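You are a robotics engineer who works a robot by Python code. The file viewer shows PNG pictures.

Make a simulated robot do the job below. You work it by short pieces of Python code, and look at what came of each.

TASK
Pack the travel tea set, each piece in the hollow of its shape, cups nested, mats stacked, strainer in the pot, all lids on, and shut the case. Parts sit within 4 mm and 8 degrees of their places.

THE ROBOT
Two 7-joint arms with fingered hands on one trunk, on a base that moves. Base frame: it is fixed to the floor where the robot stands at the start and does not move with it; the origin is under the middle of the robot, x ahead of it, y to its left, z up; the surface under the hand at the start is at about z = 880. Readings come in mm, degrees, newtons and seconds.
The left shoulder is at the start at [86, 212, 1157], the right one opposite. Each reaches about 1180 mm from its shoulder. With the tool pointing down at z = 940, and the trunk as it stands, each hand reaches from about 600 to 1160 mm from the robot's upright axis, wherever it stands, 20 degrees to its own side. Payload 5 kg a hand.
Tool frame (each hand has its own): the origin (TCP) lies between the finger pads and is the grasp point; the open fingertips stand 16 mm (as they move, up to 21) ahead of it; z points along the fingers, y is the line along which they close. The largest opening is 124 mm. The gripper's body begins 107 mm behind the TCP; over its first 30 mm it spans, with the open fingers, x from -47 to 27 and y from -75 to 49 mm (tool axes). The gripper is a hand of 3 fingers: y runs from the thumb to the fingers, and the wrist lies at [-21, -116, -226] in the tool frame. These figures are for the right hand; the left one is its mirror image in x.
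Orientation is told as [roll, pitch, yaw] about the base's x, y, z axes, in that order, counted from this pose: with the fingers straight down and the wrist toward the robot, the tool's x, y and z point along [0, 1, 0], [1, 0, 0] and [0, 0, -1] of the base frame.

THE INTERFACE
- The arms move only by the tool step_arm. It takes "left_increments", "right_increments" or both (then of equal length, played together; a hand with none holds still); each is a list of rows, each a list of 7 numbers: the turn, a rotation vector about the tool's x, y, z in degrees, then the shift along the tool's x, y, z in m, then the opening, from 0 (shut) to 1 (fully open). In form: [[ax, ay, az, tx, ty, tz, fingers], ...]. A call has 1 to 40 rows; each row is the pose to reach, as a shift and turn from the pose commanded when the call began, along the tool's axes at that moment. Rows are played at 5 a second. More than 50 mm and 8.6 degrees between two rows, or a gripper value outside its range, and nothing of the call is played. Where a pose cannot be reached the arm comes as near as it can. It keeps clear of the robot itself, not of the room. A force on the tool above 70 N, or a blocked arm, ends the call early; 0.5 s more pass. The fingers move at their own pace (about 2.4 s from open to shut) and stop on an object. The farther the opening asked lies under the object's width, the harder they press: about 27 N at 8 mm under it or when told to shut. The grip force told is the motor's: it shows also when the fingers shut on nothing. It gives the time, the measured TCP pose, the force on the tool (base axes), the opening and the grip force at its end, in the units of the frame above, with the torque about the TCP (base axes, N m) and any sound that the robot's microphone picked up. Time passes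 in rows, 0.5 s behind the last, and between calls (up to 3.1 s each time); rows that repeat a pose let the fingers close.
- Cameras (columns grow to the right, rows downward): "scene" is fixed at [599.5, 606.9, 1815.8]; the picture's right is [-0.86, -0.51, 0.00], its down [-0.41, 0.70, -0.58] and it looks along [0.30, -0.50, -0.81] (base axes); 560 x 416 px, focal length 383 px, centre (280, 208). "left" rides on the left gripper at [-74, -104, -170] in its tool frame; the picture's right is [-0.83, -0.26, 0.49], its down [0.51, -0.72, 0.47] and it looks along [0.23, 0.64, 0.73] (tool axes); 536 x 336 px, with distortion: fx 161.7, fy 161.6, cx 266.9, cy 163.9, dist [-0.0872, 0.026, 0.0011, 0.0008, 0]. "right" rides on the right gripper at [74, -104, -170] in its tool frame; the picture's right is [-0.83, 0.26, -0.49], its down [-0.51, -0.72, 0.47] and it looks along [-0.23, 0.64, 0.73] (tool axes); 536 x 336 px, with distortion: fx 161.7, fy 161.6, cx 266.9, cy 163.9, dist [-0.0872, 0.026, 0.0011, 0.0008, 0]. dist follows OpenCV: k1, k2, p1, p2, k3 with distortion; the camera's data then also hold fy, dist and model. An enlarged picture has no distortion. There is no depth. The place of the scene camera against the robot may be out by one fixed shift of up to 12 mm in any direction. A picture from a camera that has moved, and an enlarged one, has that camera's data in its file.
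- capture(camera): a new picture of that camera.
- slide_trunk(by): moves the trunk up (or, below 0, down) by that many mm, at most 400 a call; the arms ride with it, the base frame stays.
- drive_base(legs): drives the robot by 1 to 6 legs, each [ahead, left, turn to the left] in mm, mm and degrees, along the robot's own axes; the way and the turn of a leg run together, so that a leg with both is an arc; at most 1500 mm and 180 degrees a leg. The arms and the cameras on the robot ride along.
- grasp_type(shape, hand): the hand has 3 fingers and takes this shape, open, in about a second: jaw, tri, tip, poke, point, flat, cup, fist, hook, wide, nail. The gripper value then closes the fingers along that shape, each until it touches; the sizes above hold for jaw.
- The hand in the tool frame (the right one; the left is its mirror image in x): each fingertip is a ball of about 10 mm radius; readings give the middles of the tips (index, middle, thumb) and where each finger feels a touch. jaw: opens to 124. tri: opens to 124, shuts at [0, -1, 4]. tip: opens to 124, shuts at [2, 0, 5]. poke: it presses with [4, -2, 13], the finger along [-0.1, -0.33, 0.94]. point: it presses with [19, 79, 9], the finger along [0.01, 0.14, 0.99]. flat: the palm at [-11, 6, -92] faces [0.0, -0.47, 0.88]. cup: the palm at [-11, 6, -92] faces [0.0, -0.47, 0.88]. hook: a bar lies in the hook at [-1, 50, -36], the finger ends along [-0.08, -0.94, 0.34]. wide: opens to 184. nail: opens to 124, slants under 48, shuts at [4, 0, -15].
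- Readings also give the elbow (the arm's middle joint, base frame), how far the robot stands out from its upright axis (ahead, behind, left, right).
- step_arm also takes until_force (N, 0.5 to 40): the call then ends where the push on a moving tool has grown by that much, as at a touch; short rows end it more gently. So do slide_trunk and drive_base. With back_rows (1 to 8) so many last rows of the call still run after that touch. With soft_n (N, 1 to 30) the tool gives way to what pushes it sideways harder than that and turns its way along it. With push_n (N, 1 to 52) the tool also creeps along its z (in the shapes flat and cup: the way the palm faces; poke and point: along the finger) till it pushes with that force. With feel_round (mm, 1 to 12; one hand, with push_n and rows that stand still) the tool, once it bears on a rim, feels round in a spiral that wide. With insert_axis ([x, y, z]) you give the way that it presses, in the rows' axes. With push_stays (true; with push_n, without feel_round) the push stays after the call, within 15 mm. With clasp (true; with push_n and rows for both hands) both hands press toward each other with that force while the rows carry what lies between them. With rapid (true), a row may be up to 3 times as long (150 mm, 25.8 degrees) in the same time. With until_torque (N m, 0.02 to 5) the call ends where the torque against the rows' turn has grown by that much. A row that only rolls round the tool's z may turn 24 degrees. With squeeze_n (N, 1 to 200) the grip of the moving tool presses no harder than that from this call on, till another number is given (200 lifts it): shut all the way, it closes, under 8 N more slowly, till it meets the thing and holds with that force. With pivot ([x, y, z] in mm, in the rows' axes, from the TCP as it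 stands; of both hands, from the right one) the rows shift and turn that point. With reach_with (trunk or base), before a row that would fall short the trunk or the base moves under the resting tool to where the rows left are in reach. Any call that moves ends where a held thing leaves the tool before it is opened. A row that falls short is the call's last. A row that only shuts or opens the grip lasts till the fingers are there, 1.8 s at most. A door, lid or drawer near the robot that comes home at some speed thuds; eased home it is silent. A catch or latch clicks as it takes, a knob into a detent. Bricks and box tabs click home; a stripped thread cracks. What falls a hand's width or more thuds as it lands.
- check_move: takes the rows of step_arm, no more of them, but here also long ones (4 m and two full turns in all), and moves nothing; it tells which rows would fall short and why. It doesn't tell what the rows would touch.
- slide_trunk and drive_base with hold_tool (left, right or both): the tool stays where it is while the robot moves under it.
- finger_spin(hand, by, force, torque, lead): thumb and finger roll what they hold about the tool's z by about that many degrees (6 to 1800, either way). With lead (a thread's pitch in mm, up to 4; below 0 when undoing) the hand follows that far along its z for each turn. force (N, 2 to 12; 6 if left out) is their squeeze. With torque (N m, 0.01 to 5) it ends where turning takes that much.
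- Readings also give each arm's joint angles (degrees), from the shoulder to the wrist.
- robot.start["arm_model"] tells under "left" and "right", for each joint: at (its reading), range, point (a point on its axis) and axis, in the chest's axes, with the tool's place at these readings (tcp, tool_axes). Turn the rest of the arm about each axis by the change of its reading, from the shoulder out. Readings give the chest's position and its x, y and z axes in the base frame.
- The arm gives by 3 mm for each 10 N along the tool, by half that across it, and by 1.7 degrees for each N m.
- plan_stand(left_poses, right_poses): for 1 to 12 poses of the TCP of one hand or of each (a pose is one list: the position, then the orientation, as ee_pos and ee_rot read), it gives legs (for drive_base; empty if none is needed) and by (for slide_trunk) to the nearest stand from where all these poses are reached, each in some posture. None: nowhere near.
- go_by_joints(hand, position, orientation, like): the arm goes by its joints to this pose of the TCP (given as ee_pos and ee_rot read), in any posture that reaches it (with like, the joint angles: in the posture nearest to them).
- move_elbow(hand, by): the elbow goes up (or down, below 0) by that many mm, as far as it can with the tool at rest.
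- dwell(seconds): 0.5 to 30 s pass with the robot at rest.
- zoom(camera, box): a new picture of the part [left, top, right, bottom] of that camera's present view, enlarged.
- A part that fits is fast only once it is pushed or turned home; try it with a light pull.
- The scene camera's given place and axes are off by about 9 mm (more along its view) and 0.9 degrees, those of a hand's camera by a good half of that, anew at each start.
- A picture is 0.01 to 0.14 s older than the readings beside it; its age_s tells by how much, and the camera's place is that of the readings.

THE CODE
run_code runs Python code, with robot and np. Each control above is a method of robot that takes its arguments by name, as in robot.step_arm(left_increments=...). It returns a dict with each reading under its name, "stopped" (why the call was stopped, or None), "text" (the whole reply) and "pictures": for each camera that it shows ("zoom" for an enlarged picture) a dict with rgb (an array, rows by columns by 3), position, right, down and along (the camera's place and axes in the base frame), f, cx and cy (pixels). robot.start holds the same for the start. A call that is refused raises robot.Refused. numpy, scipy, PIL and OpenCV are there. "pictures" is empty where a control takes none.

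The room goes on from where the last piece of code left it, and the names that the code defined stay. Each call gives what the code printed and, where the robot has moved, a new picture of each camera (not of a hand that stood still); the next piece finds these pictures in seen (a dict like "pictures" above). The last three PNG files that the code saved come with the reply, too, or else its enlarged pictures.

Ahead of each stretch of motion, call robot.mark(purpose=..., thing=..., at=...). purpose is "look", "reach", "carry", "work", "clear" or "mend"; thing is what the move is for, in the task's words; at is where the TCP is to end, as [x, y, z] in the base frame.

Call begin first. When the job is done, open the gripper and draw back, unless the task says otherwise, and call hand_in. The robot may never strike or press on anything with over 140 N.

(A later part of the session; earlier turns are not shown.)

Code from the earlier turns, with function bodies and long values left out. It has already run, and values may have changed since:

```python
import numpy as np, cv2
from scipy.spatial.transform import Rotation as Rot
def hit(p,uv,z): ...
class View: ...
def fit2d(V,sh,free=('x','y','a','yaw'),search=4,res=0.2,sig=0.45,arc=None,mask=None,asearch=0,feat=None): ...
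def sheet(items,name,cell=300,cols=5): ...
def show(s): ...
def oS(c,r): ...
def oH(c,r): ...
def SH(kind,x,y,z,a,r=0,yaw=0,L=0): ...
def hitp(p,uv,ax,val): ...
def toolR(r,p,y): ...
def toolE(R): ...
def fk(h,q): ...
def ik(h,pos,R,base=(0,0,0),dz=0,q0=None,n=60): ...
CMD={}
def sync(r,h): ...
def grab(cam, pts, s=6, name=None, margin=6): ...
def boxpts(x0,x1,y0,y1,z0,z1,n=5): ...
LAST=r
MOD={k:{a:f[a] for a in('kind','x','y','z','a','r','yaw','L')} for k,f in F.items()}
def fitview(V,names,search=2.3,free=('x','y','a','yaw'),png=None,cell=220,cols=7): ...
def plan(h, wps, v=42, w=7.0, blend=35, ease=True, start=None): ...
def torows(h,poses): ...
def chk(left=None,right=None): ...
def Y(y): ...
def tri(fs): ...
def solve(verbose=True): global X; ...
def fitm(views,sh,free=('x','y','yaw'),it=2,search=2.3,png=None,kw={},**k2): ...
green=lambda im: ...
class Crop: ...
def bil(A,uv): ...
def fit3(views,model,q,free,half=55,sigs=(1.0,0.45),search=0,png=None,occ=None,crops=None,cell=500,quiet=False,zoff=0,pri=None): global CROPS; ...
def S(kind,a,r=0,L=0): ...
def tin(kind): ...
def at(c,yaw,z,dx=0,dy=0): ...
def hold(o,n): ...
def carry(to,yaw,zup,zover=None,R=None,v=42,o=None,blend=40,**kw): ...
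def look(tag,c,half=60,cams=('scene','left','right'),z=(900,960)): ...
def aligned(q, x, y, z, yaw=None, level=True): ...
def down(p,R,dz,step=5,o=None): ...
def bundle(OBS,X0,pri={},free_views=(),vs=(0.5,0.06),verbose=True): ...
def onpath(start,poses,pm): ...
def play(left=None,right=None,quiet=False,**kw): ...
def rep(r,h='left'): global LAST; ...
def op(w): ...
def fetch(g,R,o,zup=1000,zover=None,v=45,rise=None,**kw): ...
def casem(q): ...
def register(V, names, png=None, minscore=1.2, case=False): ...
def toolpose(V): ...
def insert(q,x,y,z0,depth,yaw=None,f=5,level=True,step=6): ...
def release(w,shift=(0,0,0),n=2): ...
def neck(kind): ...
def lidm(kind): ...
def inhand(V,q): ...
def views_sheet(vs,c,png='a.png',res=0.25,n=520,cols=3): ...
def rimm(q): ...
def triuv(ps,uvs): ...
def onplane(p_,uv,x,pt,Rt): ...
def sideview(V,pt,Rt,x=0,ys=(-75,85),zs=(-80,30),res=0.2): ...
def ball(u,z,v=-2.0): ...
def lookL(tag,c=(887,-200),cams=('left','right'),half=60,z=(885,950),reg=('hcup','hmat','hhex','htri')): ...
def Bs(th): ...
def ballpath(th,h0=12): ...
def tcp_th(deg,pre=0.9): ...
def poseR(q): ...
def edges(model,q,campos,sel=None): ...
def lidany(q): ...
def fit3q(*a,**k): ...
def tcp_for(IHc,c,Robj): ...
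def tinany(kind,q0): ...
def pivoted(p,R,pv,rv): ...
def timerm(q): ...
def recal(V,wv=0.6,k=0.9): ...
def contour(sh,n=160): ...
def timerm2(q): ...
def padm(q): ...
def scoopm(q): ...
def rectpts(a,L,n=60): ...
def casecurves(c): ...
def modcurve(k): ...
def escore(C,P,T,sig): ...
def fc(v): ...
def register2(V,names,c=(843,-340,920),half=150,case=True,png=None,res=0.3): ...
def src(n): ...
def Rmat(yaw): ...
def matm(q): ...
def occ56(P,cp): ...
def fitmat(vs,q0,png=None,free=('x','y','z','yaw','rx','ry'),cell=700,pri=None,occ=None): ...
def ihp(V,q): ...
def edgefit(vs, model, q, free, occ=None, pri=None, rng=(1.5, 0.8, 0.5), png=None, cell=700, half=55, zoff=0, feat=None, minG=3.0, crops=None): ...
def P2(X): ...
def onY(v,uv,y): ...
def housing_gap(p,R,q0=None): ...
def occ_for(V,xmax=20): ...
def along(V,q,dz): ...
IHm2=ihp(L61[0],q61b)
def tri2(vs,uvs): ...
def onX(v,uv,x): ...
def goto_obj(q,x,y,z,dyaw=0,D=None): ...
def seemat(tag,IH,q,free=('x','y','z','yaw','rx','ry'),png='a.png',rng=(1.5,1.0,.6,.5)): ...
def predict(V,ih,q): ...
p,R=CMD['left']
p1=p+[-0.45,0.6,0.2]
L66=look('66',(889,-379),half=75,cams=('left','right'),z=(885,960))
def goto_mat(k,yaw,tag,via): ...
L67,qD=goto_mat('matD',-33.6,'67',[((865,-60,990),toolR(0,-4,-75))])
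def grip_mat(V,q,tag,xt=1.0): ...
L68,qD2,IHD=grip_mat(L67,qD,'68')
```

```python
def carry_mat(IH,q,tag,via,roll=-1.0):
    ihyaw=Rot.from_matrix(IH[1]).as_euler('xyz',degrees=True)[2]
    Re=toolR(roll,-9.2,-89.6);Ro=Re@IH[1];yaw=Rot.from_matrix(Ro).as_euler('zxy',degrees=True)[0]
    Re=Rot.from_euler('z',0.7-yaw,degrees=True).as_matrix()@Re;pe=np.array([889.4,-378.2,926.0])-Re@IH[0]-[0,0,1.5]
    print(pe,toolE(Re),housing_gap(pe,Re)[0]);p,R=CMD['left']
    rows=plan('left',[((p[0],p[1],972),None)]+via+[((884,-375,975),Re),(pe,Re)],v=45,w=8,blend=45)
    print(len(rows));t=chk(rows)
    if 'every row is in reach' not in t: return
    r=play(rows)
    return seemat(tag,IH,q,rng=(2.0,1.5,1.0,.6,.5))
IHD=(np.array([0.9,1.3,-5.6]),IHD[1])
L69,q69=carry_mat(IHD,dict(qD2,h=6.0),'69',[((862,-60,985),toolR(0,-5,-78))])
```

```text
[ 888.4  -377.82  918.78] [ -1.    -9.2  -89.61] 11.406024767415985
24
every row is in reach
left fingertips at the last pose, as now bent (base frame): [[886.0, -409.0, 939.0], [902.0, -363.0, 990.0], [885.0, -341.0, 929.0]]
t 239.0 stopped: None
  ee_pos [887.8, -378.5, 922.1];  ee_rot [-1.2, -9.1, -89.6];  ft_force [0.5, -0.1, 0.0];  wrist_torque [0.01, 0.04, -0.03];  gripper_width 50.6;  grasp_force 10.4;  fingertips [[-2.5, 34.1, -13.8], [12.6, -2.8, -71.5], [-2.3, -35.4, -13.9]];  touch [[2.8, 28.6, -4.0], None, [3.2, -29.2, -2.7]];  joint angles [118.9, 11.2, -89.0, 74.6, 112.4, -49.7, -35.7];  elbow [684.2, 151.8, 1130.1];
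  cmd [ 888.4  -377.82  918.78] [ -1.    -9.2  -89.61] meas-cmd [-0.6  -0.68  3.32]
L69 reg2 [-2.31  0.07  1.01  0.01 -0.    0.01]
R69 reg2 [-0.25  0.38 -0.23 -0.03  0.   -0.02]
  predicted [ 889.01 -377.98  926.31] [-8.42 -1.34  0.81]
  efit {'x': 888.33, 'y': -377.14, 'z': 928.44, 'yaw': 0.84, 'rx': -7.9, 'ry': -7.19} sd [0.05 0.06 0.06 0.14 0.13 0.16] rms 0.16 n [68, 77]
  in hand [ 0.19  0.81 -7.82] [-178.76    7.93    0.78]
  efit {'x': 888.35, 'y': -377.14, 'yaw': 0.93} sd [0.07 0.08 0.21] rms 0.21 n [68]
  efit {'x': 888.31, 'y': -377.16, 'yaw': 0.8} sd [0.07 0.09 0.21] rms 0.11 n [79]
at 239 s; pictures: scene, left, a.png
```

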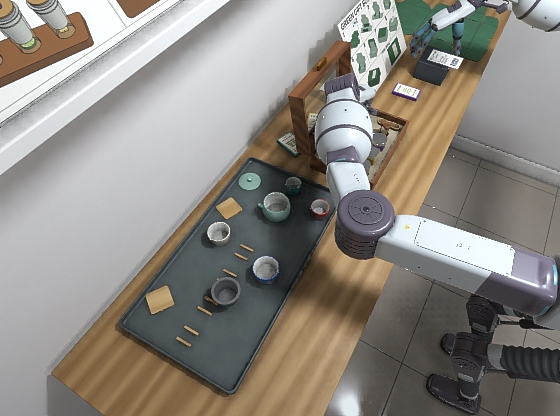

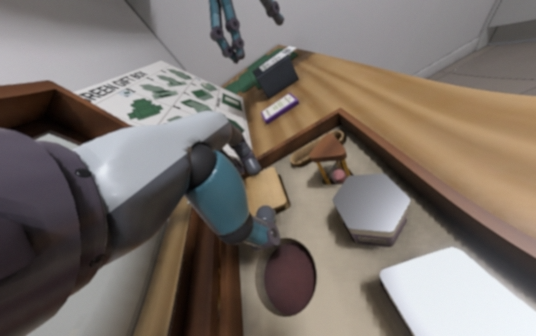

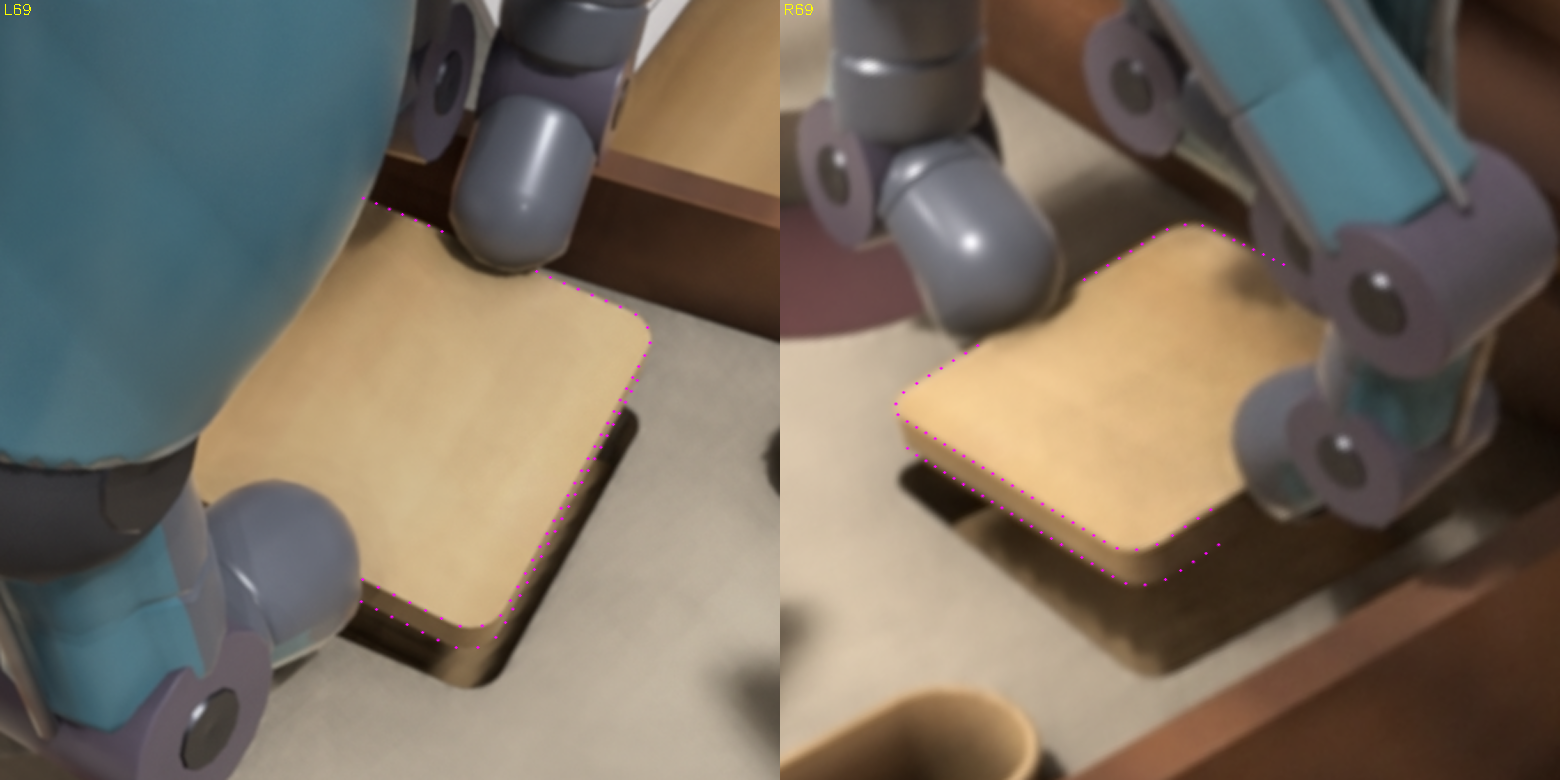

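```python
def mat_target(q):
    return 889.35+3*np.sin(np.radians(q['ry'])),-378.6-3*np.sin(np.radians(q['rx'])),0.45+0.5*np.degrees(np.sin(np.radians(q['rx']))*np.sin(np.radians(q['ry'])))
def lower_mat(vs,q,tag):
    tx,ty,tyaw=mat_target(q);pt,Rt=toolpose(vs[0]);tz=np.mean([t[2] for t in LAST['left_touch'] if t is not None])
    dz=(pt+Rt@[3,-29,tz])[2]-910.6;print('down',dz,tx,ty,tyaw)
    p1,R1=goto_obj(q,tx,ty,q['z']-dz,tyaw-q['yaw']);p,R=CMD['left']
    r=play([(p+(p1-p)*[a,a,b],R1,0.0) for a,b in((.8,.2),(1,.5),(1,.8),(1,1))])
    return seemat(tag,inhand(vs[0],q),q)
L70,q70=lower_mat(L69,q69,'70');print(mat_target(q70))
```

```text
down 8.633770515404308 888.974713564529 -378.18772998283185 0.9424869715932847
t 240.0 stopped: None
  ee_pos [889.1, -378.6, 911.2];  ee_rot [-1.2, -9.1, -89.6];  ft_force [0.1, 0.1, -0.5];  wrist_torque [0.0, 0.02, 0.01];  gripper_width 50.6;  grasp_force 10.0;  fingertips [[-2.5, 34.1, -13.8], [12.6, -2.8, -71.5], [-2.3, -35.4, -13.9]];  touch [[2.6, 28.8, -3.9], None, [3.5, -28.9, -3.3]];  joint angles [118.2, 11.1, -88.9, 74.2, 112.0, -49.5, -36.1];  elbow [682.8, 151.9, 1125.6];
  cmd [ 889.04 -378.86  910.15] [ -1.    -9.2  -89.51] meas-cmd [0.06 0.26 1.05]
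L70 reg2 [-1.23 -0.06  1.25  0.    0.01 -0.02]
R70 reg2 [-0.2   0.59 -0.2  -0.03 -0.01 -0.01]
  predicted [ 889.64 -377.28  920.63] [-7.92 -7.32  0.83]
  efit {'x': 889.55, 'y': -377.52, 'z': 920.39, 'yaw': 0.69, 'rx': -7.97, 'ry': -7.38} sd [0.06 0.06 0.06 0.16 0.13 0.16] rms 0.18 n [67, 79]
  in hand [ 0.1   1.   -7.54] [-178.79    7.98    0.93]
  efit {'x': 889.59, 'y': -377.48, 'yaw': 0.93} sd [0.07 0.09 0.22] rms 0.27 n [70]
  efit {'x': 889.51, 'y': -377.5, 'yaw': 0.6} sd [0.07 0.08 0.21] rms 0.12 n [80]
(np.float64(888.9646267171897), np.float64(-378.1839062010933), np.float64(0.9604144646456529))
at 240 s; pictures: scene, left, a.png
```

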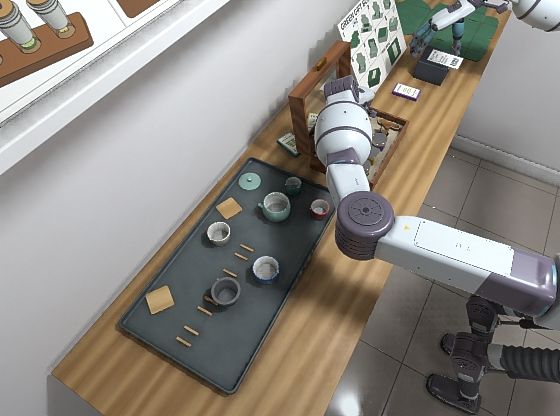

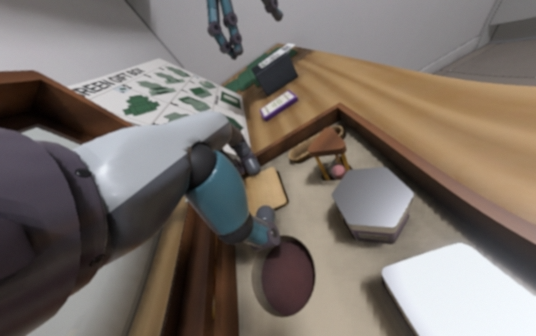

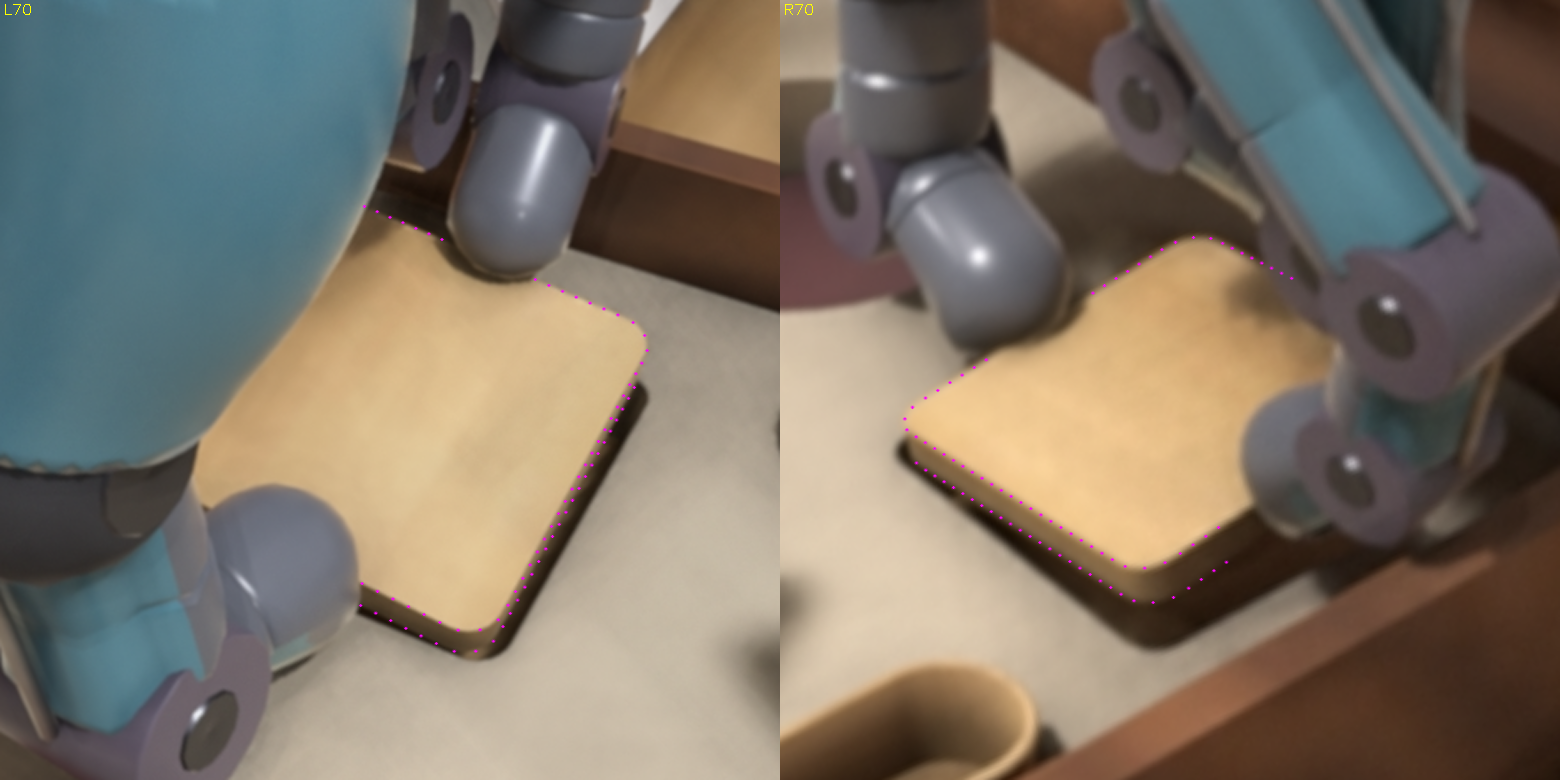

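```python
def drop_mat(q,tag,dz=-0.8,k=0.9):
    tx,ty,tyaw=mat_target(q);p1,R=goto_obj(q,q['x']+k*(tx-q['x']),q['y']+k*(ty-q['y']),q['z']+dz,(tyaw-q['yaw'])*k)
    robot.mark(purpose='clear',thing='mat',at=list(map(float,p1+[0,0,5])))
    r=play([(p1,R,0.0),(p1,R,0.0),(p1,R,op(55.5)),(p1+[0,0,2],R,op(55.5)),(p1+[0,0,5.5],R,op(55.5))],squeeze_n=8)
    vs=look(tag,(889,-379),half=75,cams=('left','right'),z=(885,960))
    for V in vs: register2(V,['hcup','hmat','hpot'])
    views_sheet(vs,(889,-379,905),'a.png',res=0.15,n=780,cols=2);return vs
L71=drop_mat(q70,'71')
```

```text
t 242.0 stopped: None
  ee_pos [888.2, -379.8, 917.2];  ee_rot [-1.0, -9.0, -89.6];  ft_force [0.0, -1.0, 3.0];  wrist_torque [0.11, 0.01, 0.0];  gripper_width 56.2;  grasp_force 0.2;  fingertips [[-1.9, 36.9, -7.2], [12.6, -2.8, -71.5], [0.8, -39.1, -8.4]];  touch [None, None, [5.8, -36.0, 4.2]];  joint angles [118.6, 10.9, -88.8, 74.3, 111.9, -49.8, -35.6];  elbow [683.3, 149.8, 1128.8];
  cmd [ 888.52 -379.46  914.85] [ -1.    -9.2  -89.27] meas-cmd [-0.32 -0.34  2.35]
L71 reg2 [-0.78 -0.09  0.4   0.    0.03 -0.01]
R71 reg2 [-0.15  0.62 -0.25 -0.03  0.   -0.01]
at 242 s; pictures: scene, left, a.png
```

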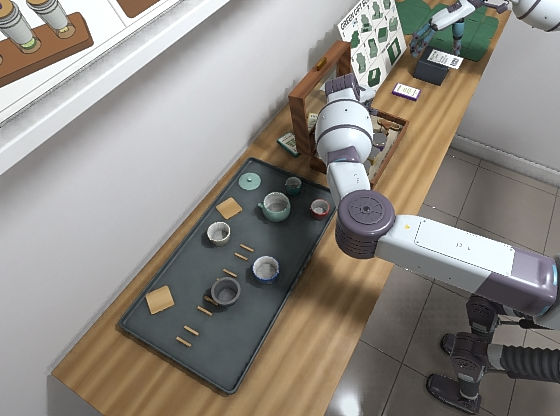

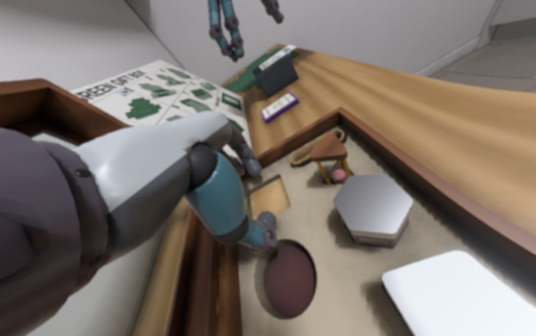

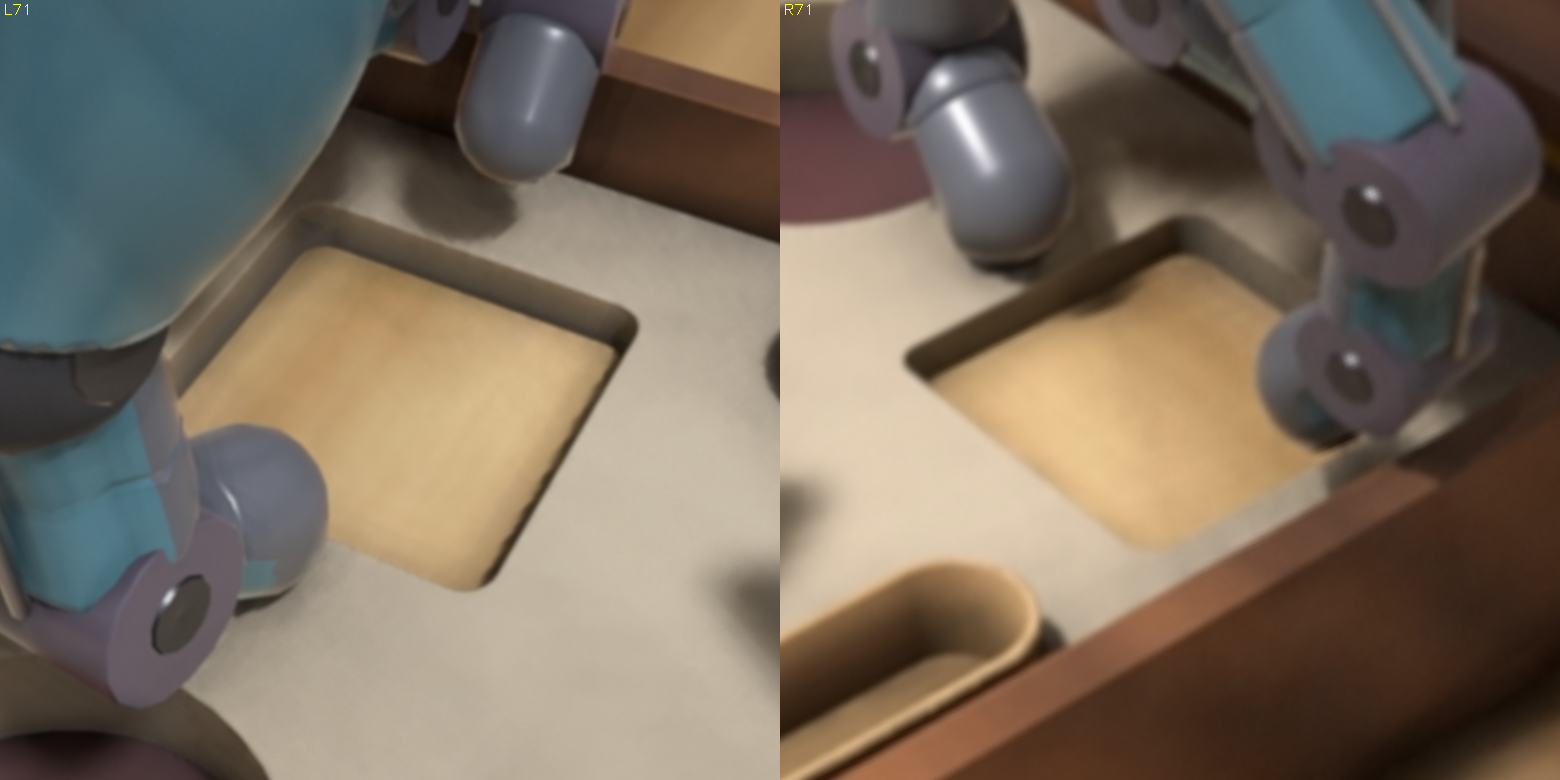

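```python
L72,qA=goto_mat('matA',58.3,'72',[((865,-80,990),toolR(0,-4,-50))])
```

```text
25
every row is in reach
left fingertips at the last pose, as now bent (base frame): [[1076.0, 486.0, 913.0], [1043.0, 460.0, 977.0], [1034.0, 423.0, 915.0]]
t 247.5 stopped: None
  ee_pos [1055.1, 456.1, 906.1];  ee_rot [0.1, 0.0, 58.4];  ft_force [0.6, 0.6, 0.9];  wrist_torque [-0.01, 0.0, -0.03];  gripper_width 55.8;  grasp_force 0.1;  fingertips [[-2.0, 38.4, -9.0], [13.3, -4.1, -57.1], [-2.4, -39.4, -9.9]];  touch None;  joint angles [133.9, 48.6, -114.8, 64.3, 66.8, -69.8, 81.4];  elbow [547.5, 430.2, 1209.5];
  cmd [1054.54  455.65  905.  ] [ 0.   0.  58.3] meas-cmd [0.56 0.45 1.1 ]
  efit {'x': 1054.35, 'y': 455.62, 'z': 892.84, 'yaw': 148.6} sd [0.06 0.22 0.33 0.15] rms 0.05 n [83]
  in hand [ 0.21 -0.29 13.16] [179.81  -0.35  -0.15]
tool [1054.77  455.75  905.99] [ 0.35  0.19 58.45]
at 247 s; pictures: scene, left, a.png
```

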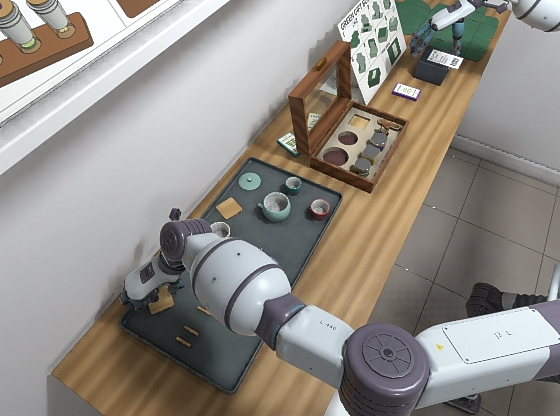

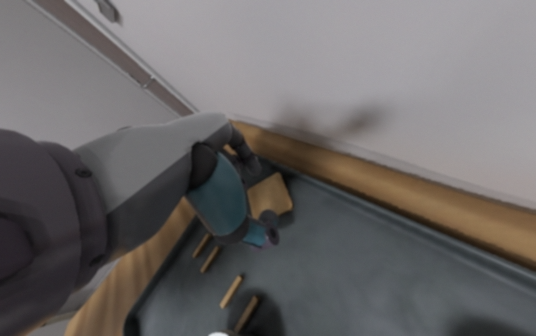

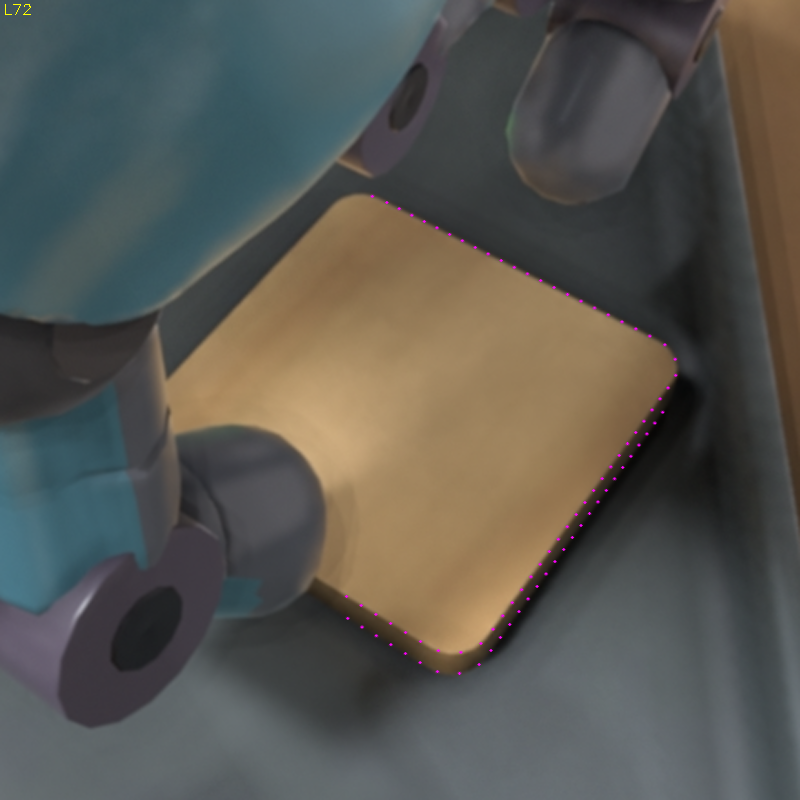

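```python
L73,qA2,IHA=grip_mat(L72,qA,'73',xt=1.0)
```

```text
t 249.7 stopped: None
  ee_pos [1054.5, 456.3, 884.6];  ee_rot [-0.3, -0.7, 58.5];  ft_force [1.7, 3.1, 12.4];  wrist_torque [0.18, -0.21, -0.06];  gripper_width 52.2;  grasp_force 5.4;  fingertips [[-3.6, 36.9, -11.0], [13.5, -4.0, -64.8], [-2.5, -35.0, -13.1]];  touch [[-5.6, 31.8, -0.5], None, [2.5, -29.0, -1.4]];  joint angles [132.0, 48.6, -114.4, 64.2, 65.0, -68.3, 83.1];  elbow [548.8, 430.6, 1196.5];
  cmd [1055.27  455.33  876.44] [ 0.    0.   58.42] meas-cmd [-0.77  0.97  8.16]
t 251.7 stopped: None
  ee_pos [1055.0, 454.8, 900.8];  ee_rot [0.2, 0.1, 58.3];  ft_force [0.4, -0.8, 0.4];  wrist_torque [-0.01, 0.0, 0.03];  gripper_width 51.5;  grasp_force 9.8;  fingertips [[-3.0, 34.2, -10.9], [13.0, -2.1, -70.6], [-2.6, -34.8, -12.7]];  touch [[4.0, 30.1, -1.7], None, [2.4, -27.9, -3.0]];  joint angles [133.2, 48.5, -114.5, 64.1, 66.5, -69.6, 81.6];  elbow [546.6, 428.5, 1202.9];
  cmd [1055.27  455.33  900.84] [ 0.    0.   58.42] meas-cmd [-0.27 -0.53 -0.04]
  predicted [1055.11  455.72  906.66] [  2.51   4.91 147.04]
  efit {'x': 1056.28, 'y': 456.44, 'z': 906.87, 'yaw': 148.25, 'rx': -0.56, 'ry': 4.5} sd [0.08 0.42 0.64 0.17 0.32 0.43] rms 0.07 n [74]
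  in hand [ 0.39  2.02 -4.52] [-177.23    3.14    0.19]
at 252 s; pictures: scene, left, a.png
```

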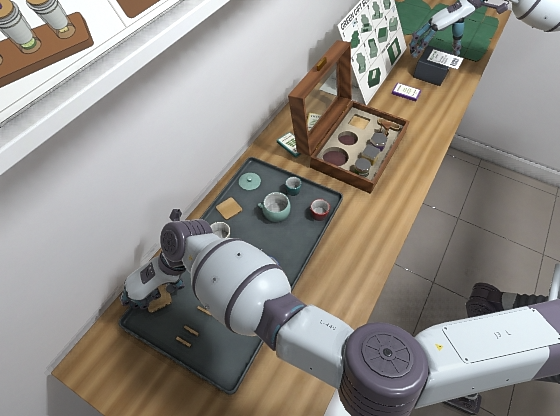

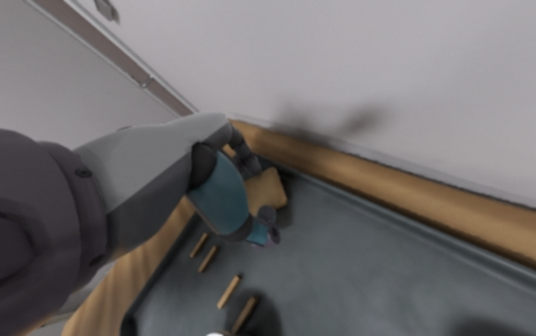

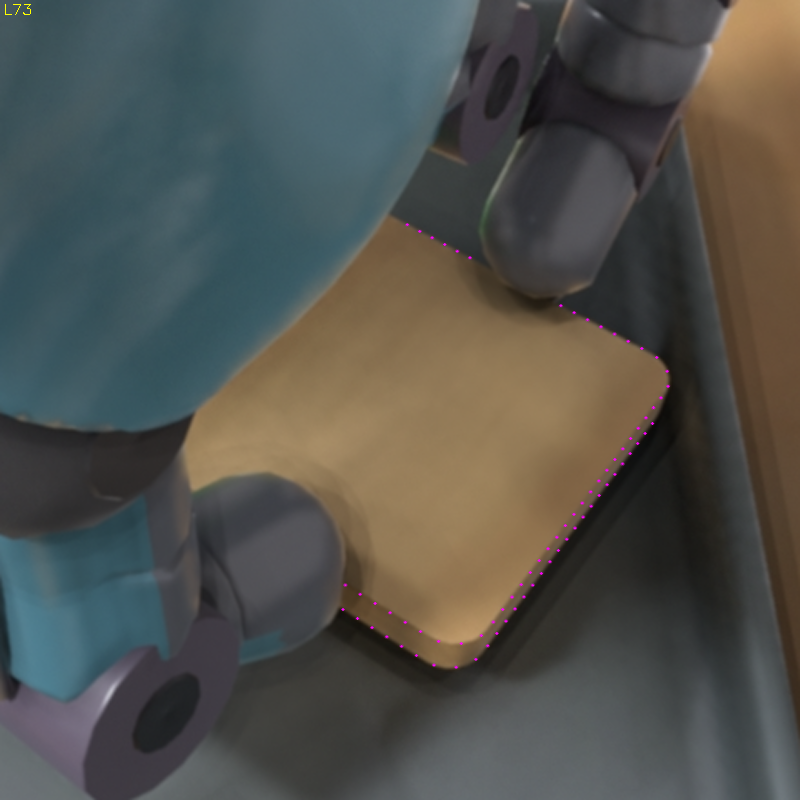

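```python
L74,q74=carry_mat(IHA,dict(qA2,h=6.0),'74',[((862,-40,985),toolR(0,-5,-65))])
```

```text
[ 888.92 -376.93  919.73] [ -1.    -9.2  -89.46] 11.251864727000054
28
every row is in reach
left fingertips at the last pose, as now bent (base frame): [[886.0, -408.0, 938.0], [903.0, -363.0, 991.0], [885.0, -340.0, 929.0]]
t 257.8 stopped: None
  ee_pos [887.9, -376.6, 922.4];  ee_rot [-1.0, -9.3, -89.6];  ft_force [-0.1, 0.8, -0.6];  wrist_torque [-0.01, -0.04, -0.01];  gripper_width 51.5;  grasp_force 10.4;  fingertips [[-3.0, 34.2, -10.9], [13.0, -2.1, -70.6], [-1.9, -35.1, -13.9]];  touch [[4.1, 29.9, -1.4], None, [2.0, -28.2, -2.4]];  joint angles [120.5, 11.4, -91.4, 74.8, 115.1, -48.0, -36.6];  elbow [683.1, 152.4, 1141.8];
  cmd [ 888.92 -376.93  919.73] [ -1.    -9.2  -89.46] meas-cmd [-1.02  0.33  2.67]
L74 reg2 [-1.3   0.52  0.87 -0.   -0.   -0.03]
R74 reg2 [-0.11  0.59 -0.28 -0.03  0.01 -0.03]
  predicted [ 889.11 -377.9   926.46] [-6.54 -2.48  0.69]
  efit {'x': 888.83, 'y': -377.31, 'z': 927.25, 'yaw': 1.37, 'rx': -5.71, 'ry': -5.88} sd [0.05 0.06 0.06 0.14 0.12 0.15] rms 0.12 n [58, 81]
  in hand [ 0.1   1.57 -5.39] [-176.47    6.54    0.07]
  efit {'x': 888.84, 'y': -377.3, 'yaw': 1.39} sd [0.06 0.08 0.21] rms 0.15 n [59]
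  efit {'x': 888.79, 'y': -377.33, 'yaw': 1.35} sd [0.07 0.09 0.2 ] rms 0.11 n [80]
at 258 s; pictures: scene, left, a.png
```

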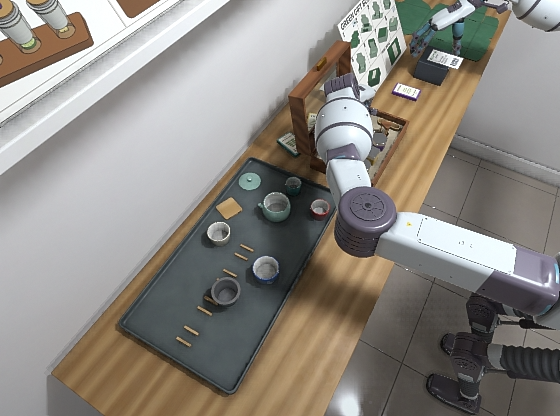

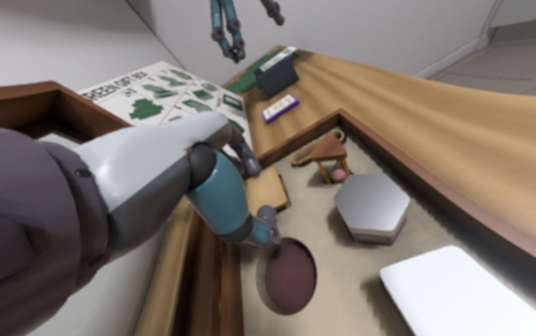

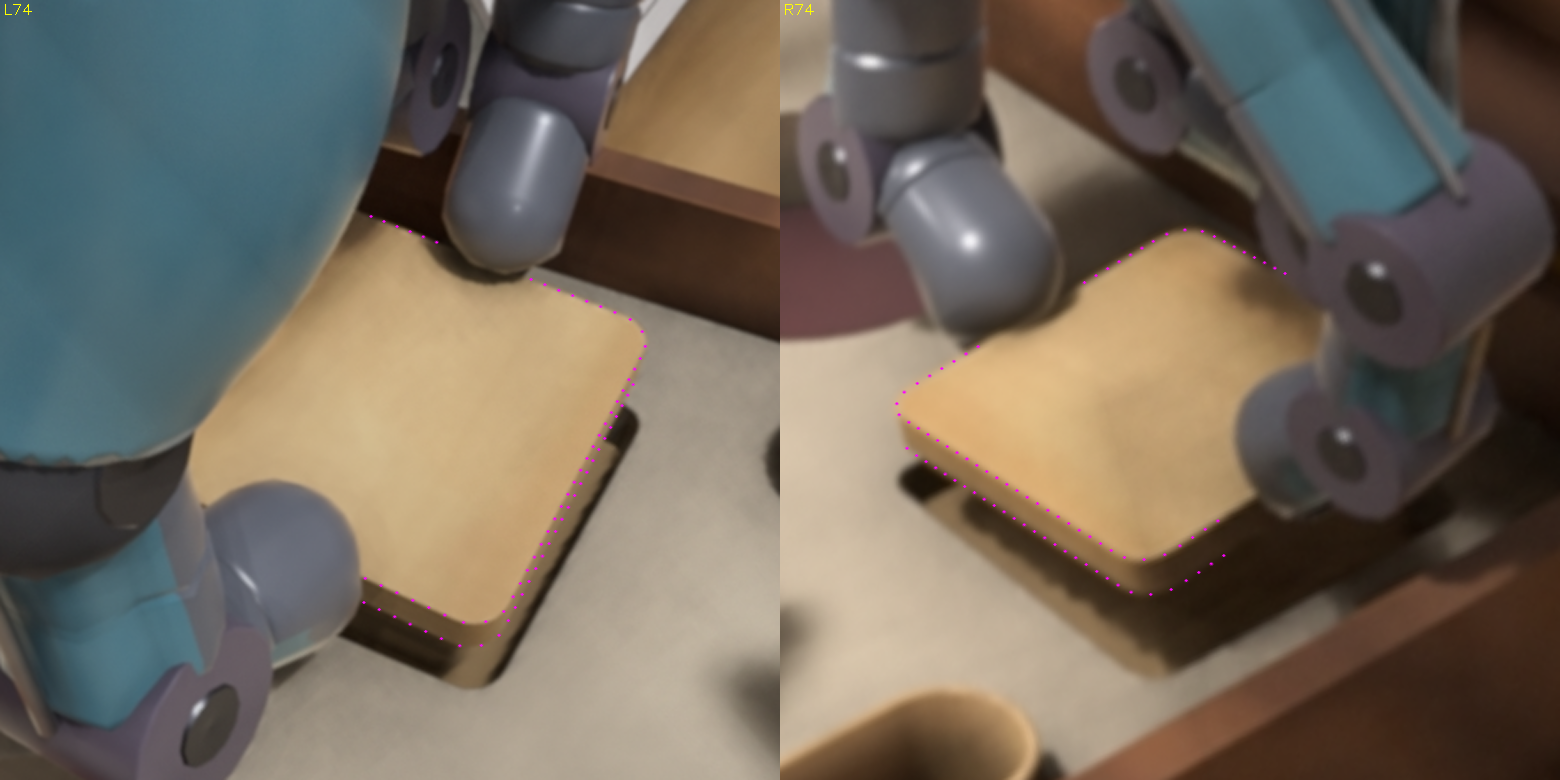

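```python
LAST['left_touch']=[[4,29.9,-2.6],None,[2,-28.2,-2.8]]
L75,q75=lower_mat(L74,q74,'75');print(mat_target(q75))
```

```text
down 9.005119574729065 889.0428058472037 -378.3013754307159 0.7420038709047538
t 258.8 stopped: None
  ee_pos [888.7, -377.3, 911.9];  ee_rot [-0.9, -9.3, -89.9];  ft_force [0.5, -0.2, -0.8];  wrist_torque [0.04, 0.01, 0.02];  gripper_width 51.5;  grasp_force 10.0;  fingertips [[-3.0, 34.2, -10.9], [13.0, -2.1, -70.6], [-1.9, -35.1, -13.9]];  touch [[3.7, 29.3, -1.9], None, [1.9, -28.1, -2.2]];  joint angles [120.2, 11.2, -92.0, 74.2, 115.9, -47.7, -38.0];  elbow [685.6, 149.4, 1137.8];
  cmd [ 889.14 -377.92  910.72] [ -1.    -9.2  -90.08] meas-cmd [-0.44  0.62  1.18]
L75 reg2 [-1.21  1.23  0.67 -0.02  0.01 -0.01]
R75 reg2 [-0.18  0.46 -0.18 -0.02 -0.   -0.02]
  predicted [ 889.68 -377.85  918.66] [-5.8  -5.88  0.93]
  efit {'x': 889.47, 'y': -377.78, 'z': 918.64, 'yaw': 0.88, 'rx': -5.78, 'ry': -5.82} sd [0.06 0.06 0.06 0.16 0.12 0.15] rms 0.19 n [67, 83]
  in hand [-0.11  1.5  -5.38] [-176.44    6.48    0.11]
  efit {'x': 889.6, 'y': -377.79, 'yaw': 0.97} sd [0.06 0.08 0.2 ] rms 0.2 n [62]
  efit {'x': 889.44, 'y': -377.75, 'yaw': 0.89} sd [0.06 0.08 0.2 ] rms 0.12 n [83]
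(np.float64(889.0460106896492), np.float64(-378.29803118227363), np.float64(0.742193491550239))
at 259 s; pictures: scene, left, a.png
```

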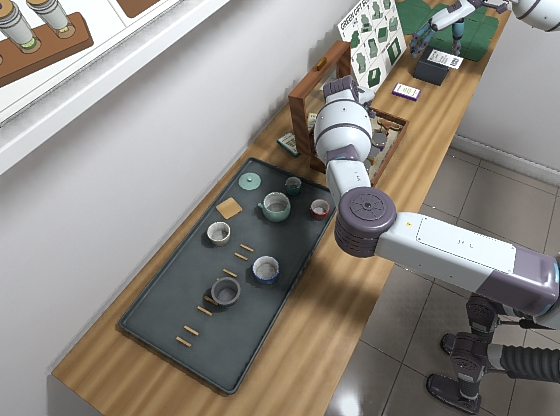

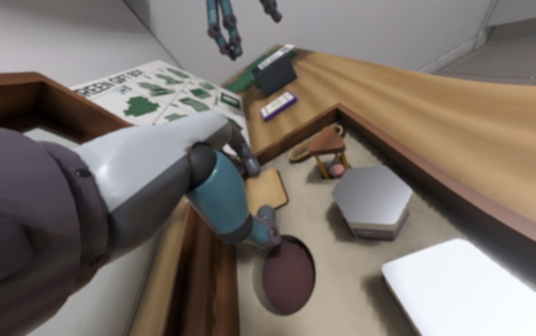

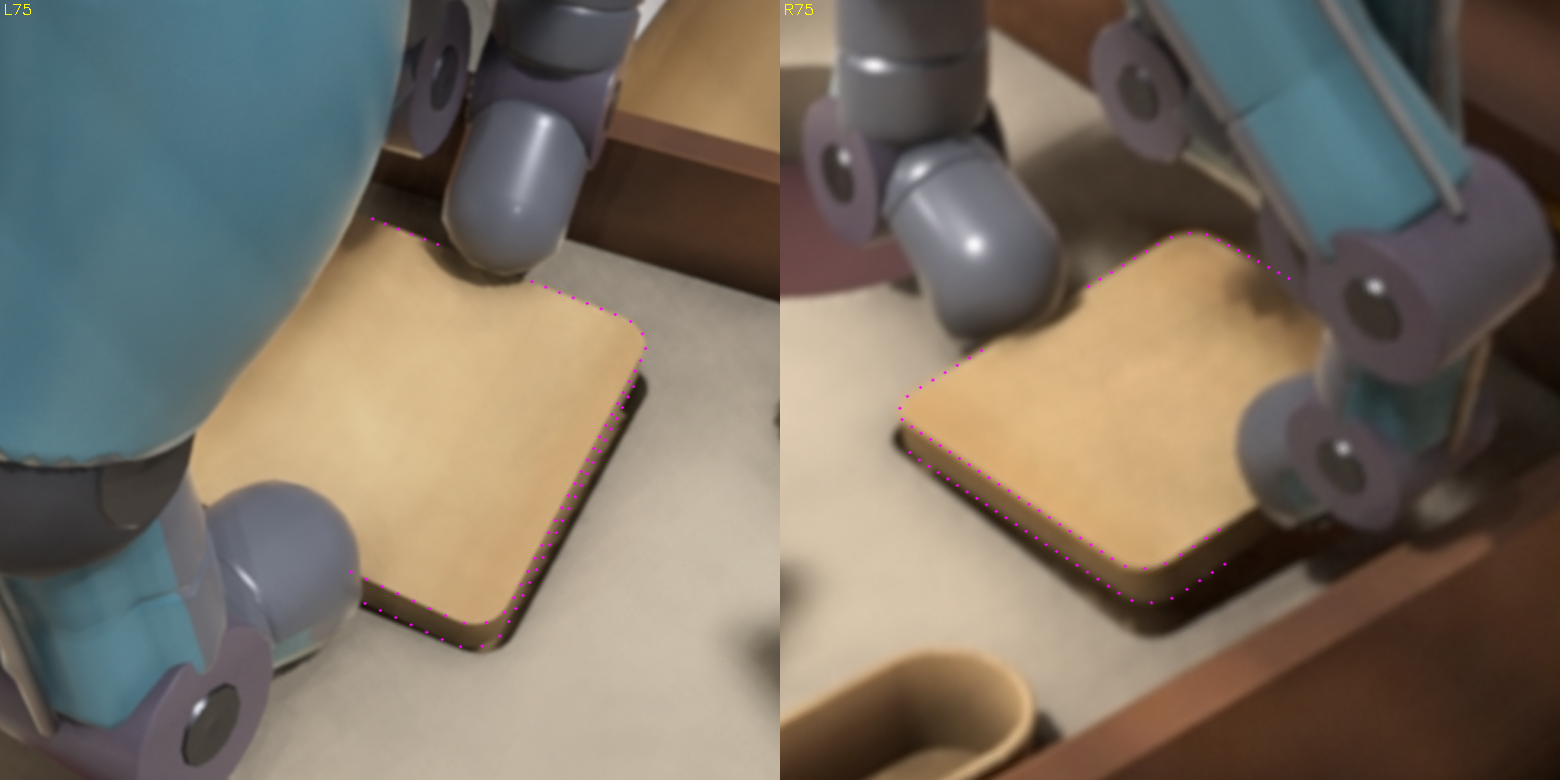

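```python
L76=drop_mat(q75,'76',dz=-1.0)
```

```text
t 260.6 stopped: None
  ee_pos [889.2, -377.3, 917.7];  ee_rot [-1.0, -9.2, -90.0];  ft_force [0.5, -1.4, 2.4];  wrist_torque [0.09, -0.03, -0.03];  gripper_width 56.8;  grasp_force 0.1;  fingertips [[-1.9, 37.3, -7.5], [13.0, -2.1, -70.6], [0.5, -37.7, -8.2]];  touch [None, None, [4.6, -33.5, 4.8]];  joint angles [120.5, 11.0, -91.8, 74.1, 115.8, -48.0, -37.7];  elbow [683.3, 148.4, 1142.6];
  cmd [ 888.76 -378.39  915.22] [ -1.    -9.2  -90.21] meas-cmd [0.44 1.09 2.48]
L76 reg2 [-0.2   1.38  0.88 -0.01  0.06 -0.01]
R76 reg2 [-0.16  0.59 -0.25 -0.03  0.   -0.01]
at 261 s; pictures: scene, left, a.png
```

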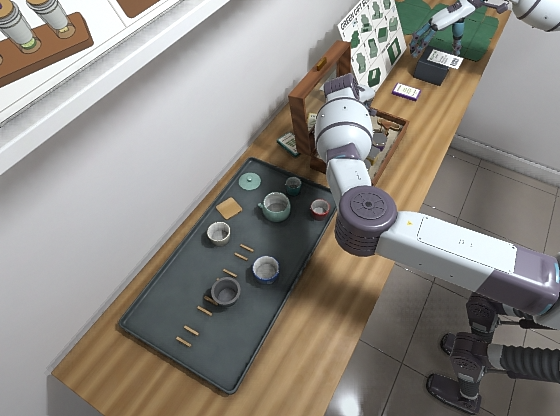

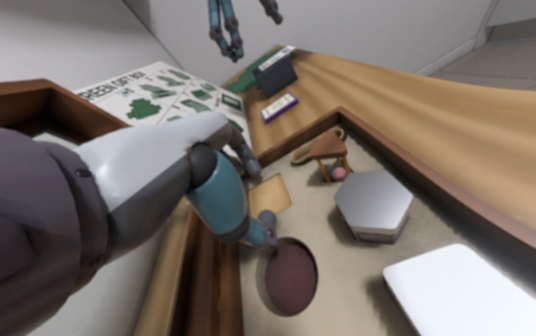

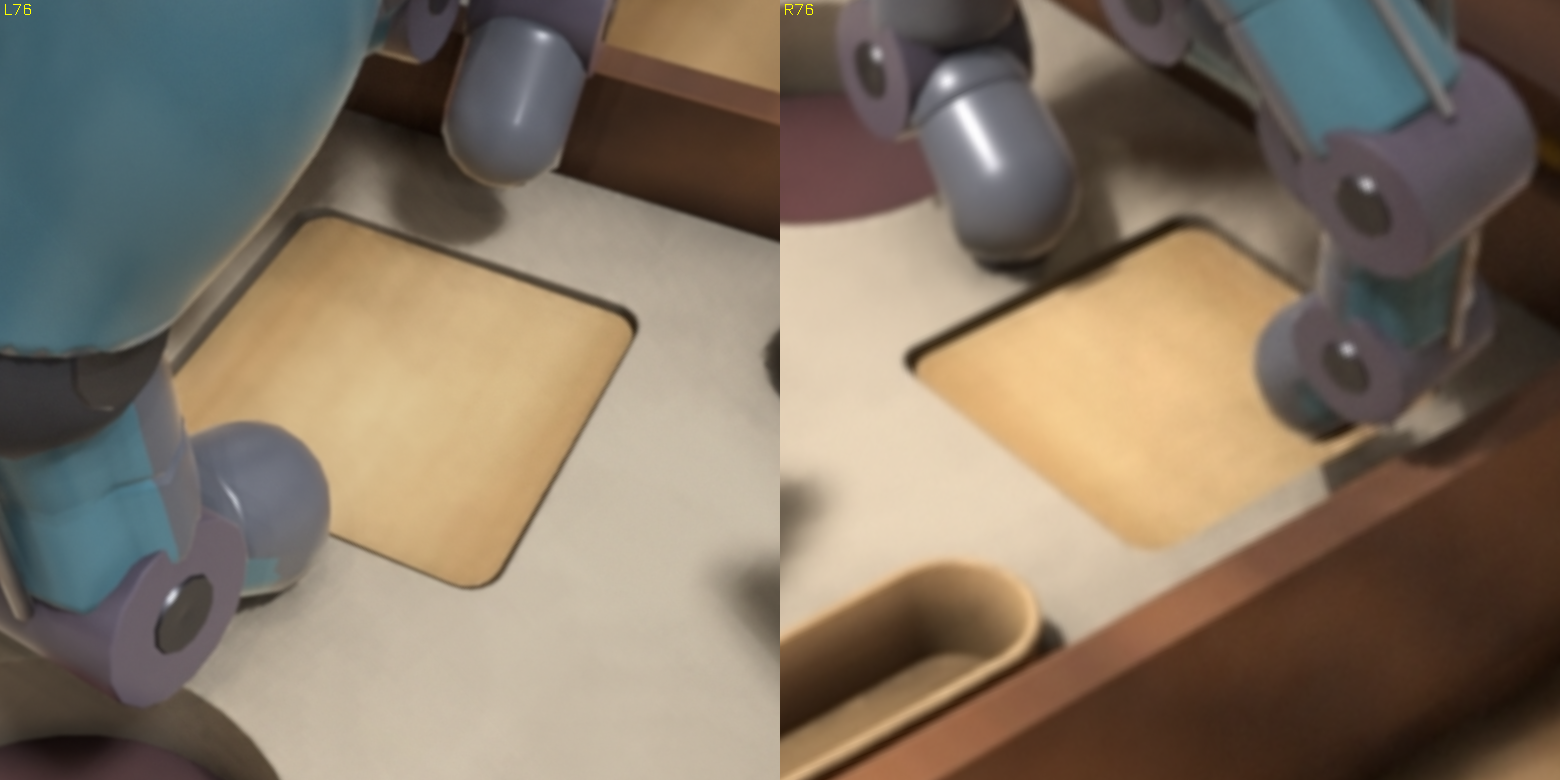

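```python
L77,qC=goto_mat('matC',70.0,'77',[((868,-80,990),toolR(0,-4,-50))])
```

```text
27
every row is in reach
left fingertips at the last pose, as now bent (base frame): [[1083.0, 172.0, 914.0], [1056.0, 141.0, 977.0], [1056.0, 102.0, 914.0]]
t 266.4 stopped: None
  ee_pos [1069.3, 137.8, 904.9];  ee_rot [0.4, 0.1, 70.0];  ft_force [0.0, -1.1, 0.4];  wrist_torque [0.01, 0.02, 0.0];  gripper_width 56.9;  grasp_force 0.0;  fingertips [[-1.9, 37.3, -7.5], [13.9, -3.7, -56.2], [-1.3, -39.2, -8.8]];  touch None;  joint angles [135.5, 24.7, -118.8, 67.3, 75.4, -87.0, 112.6];  elbow [648.3, 261.0, 1241.6];
  cmd [1068.74  137.74  905.  ] [ 0.  0. 70.] meas-cmd [ 0.56  0.06 -0.1 ]
  efit {'x': 1068.57, 'y': 137.88, 'z': 893.7, 'yaw': 160.16} sd [0.04 0.21 0.31 0.15] rms 0.05 n [87]
  in hand [-0.27 -0.75 12.1 ] [-179.95   -0.72   -0.14]
tool [1068.71  138.62  905.81] [ 0.72 -0.05 70.03]
at 266 s; pictures: scene, left, a.png
```

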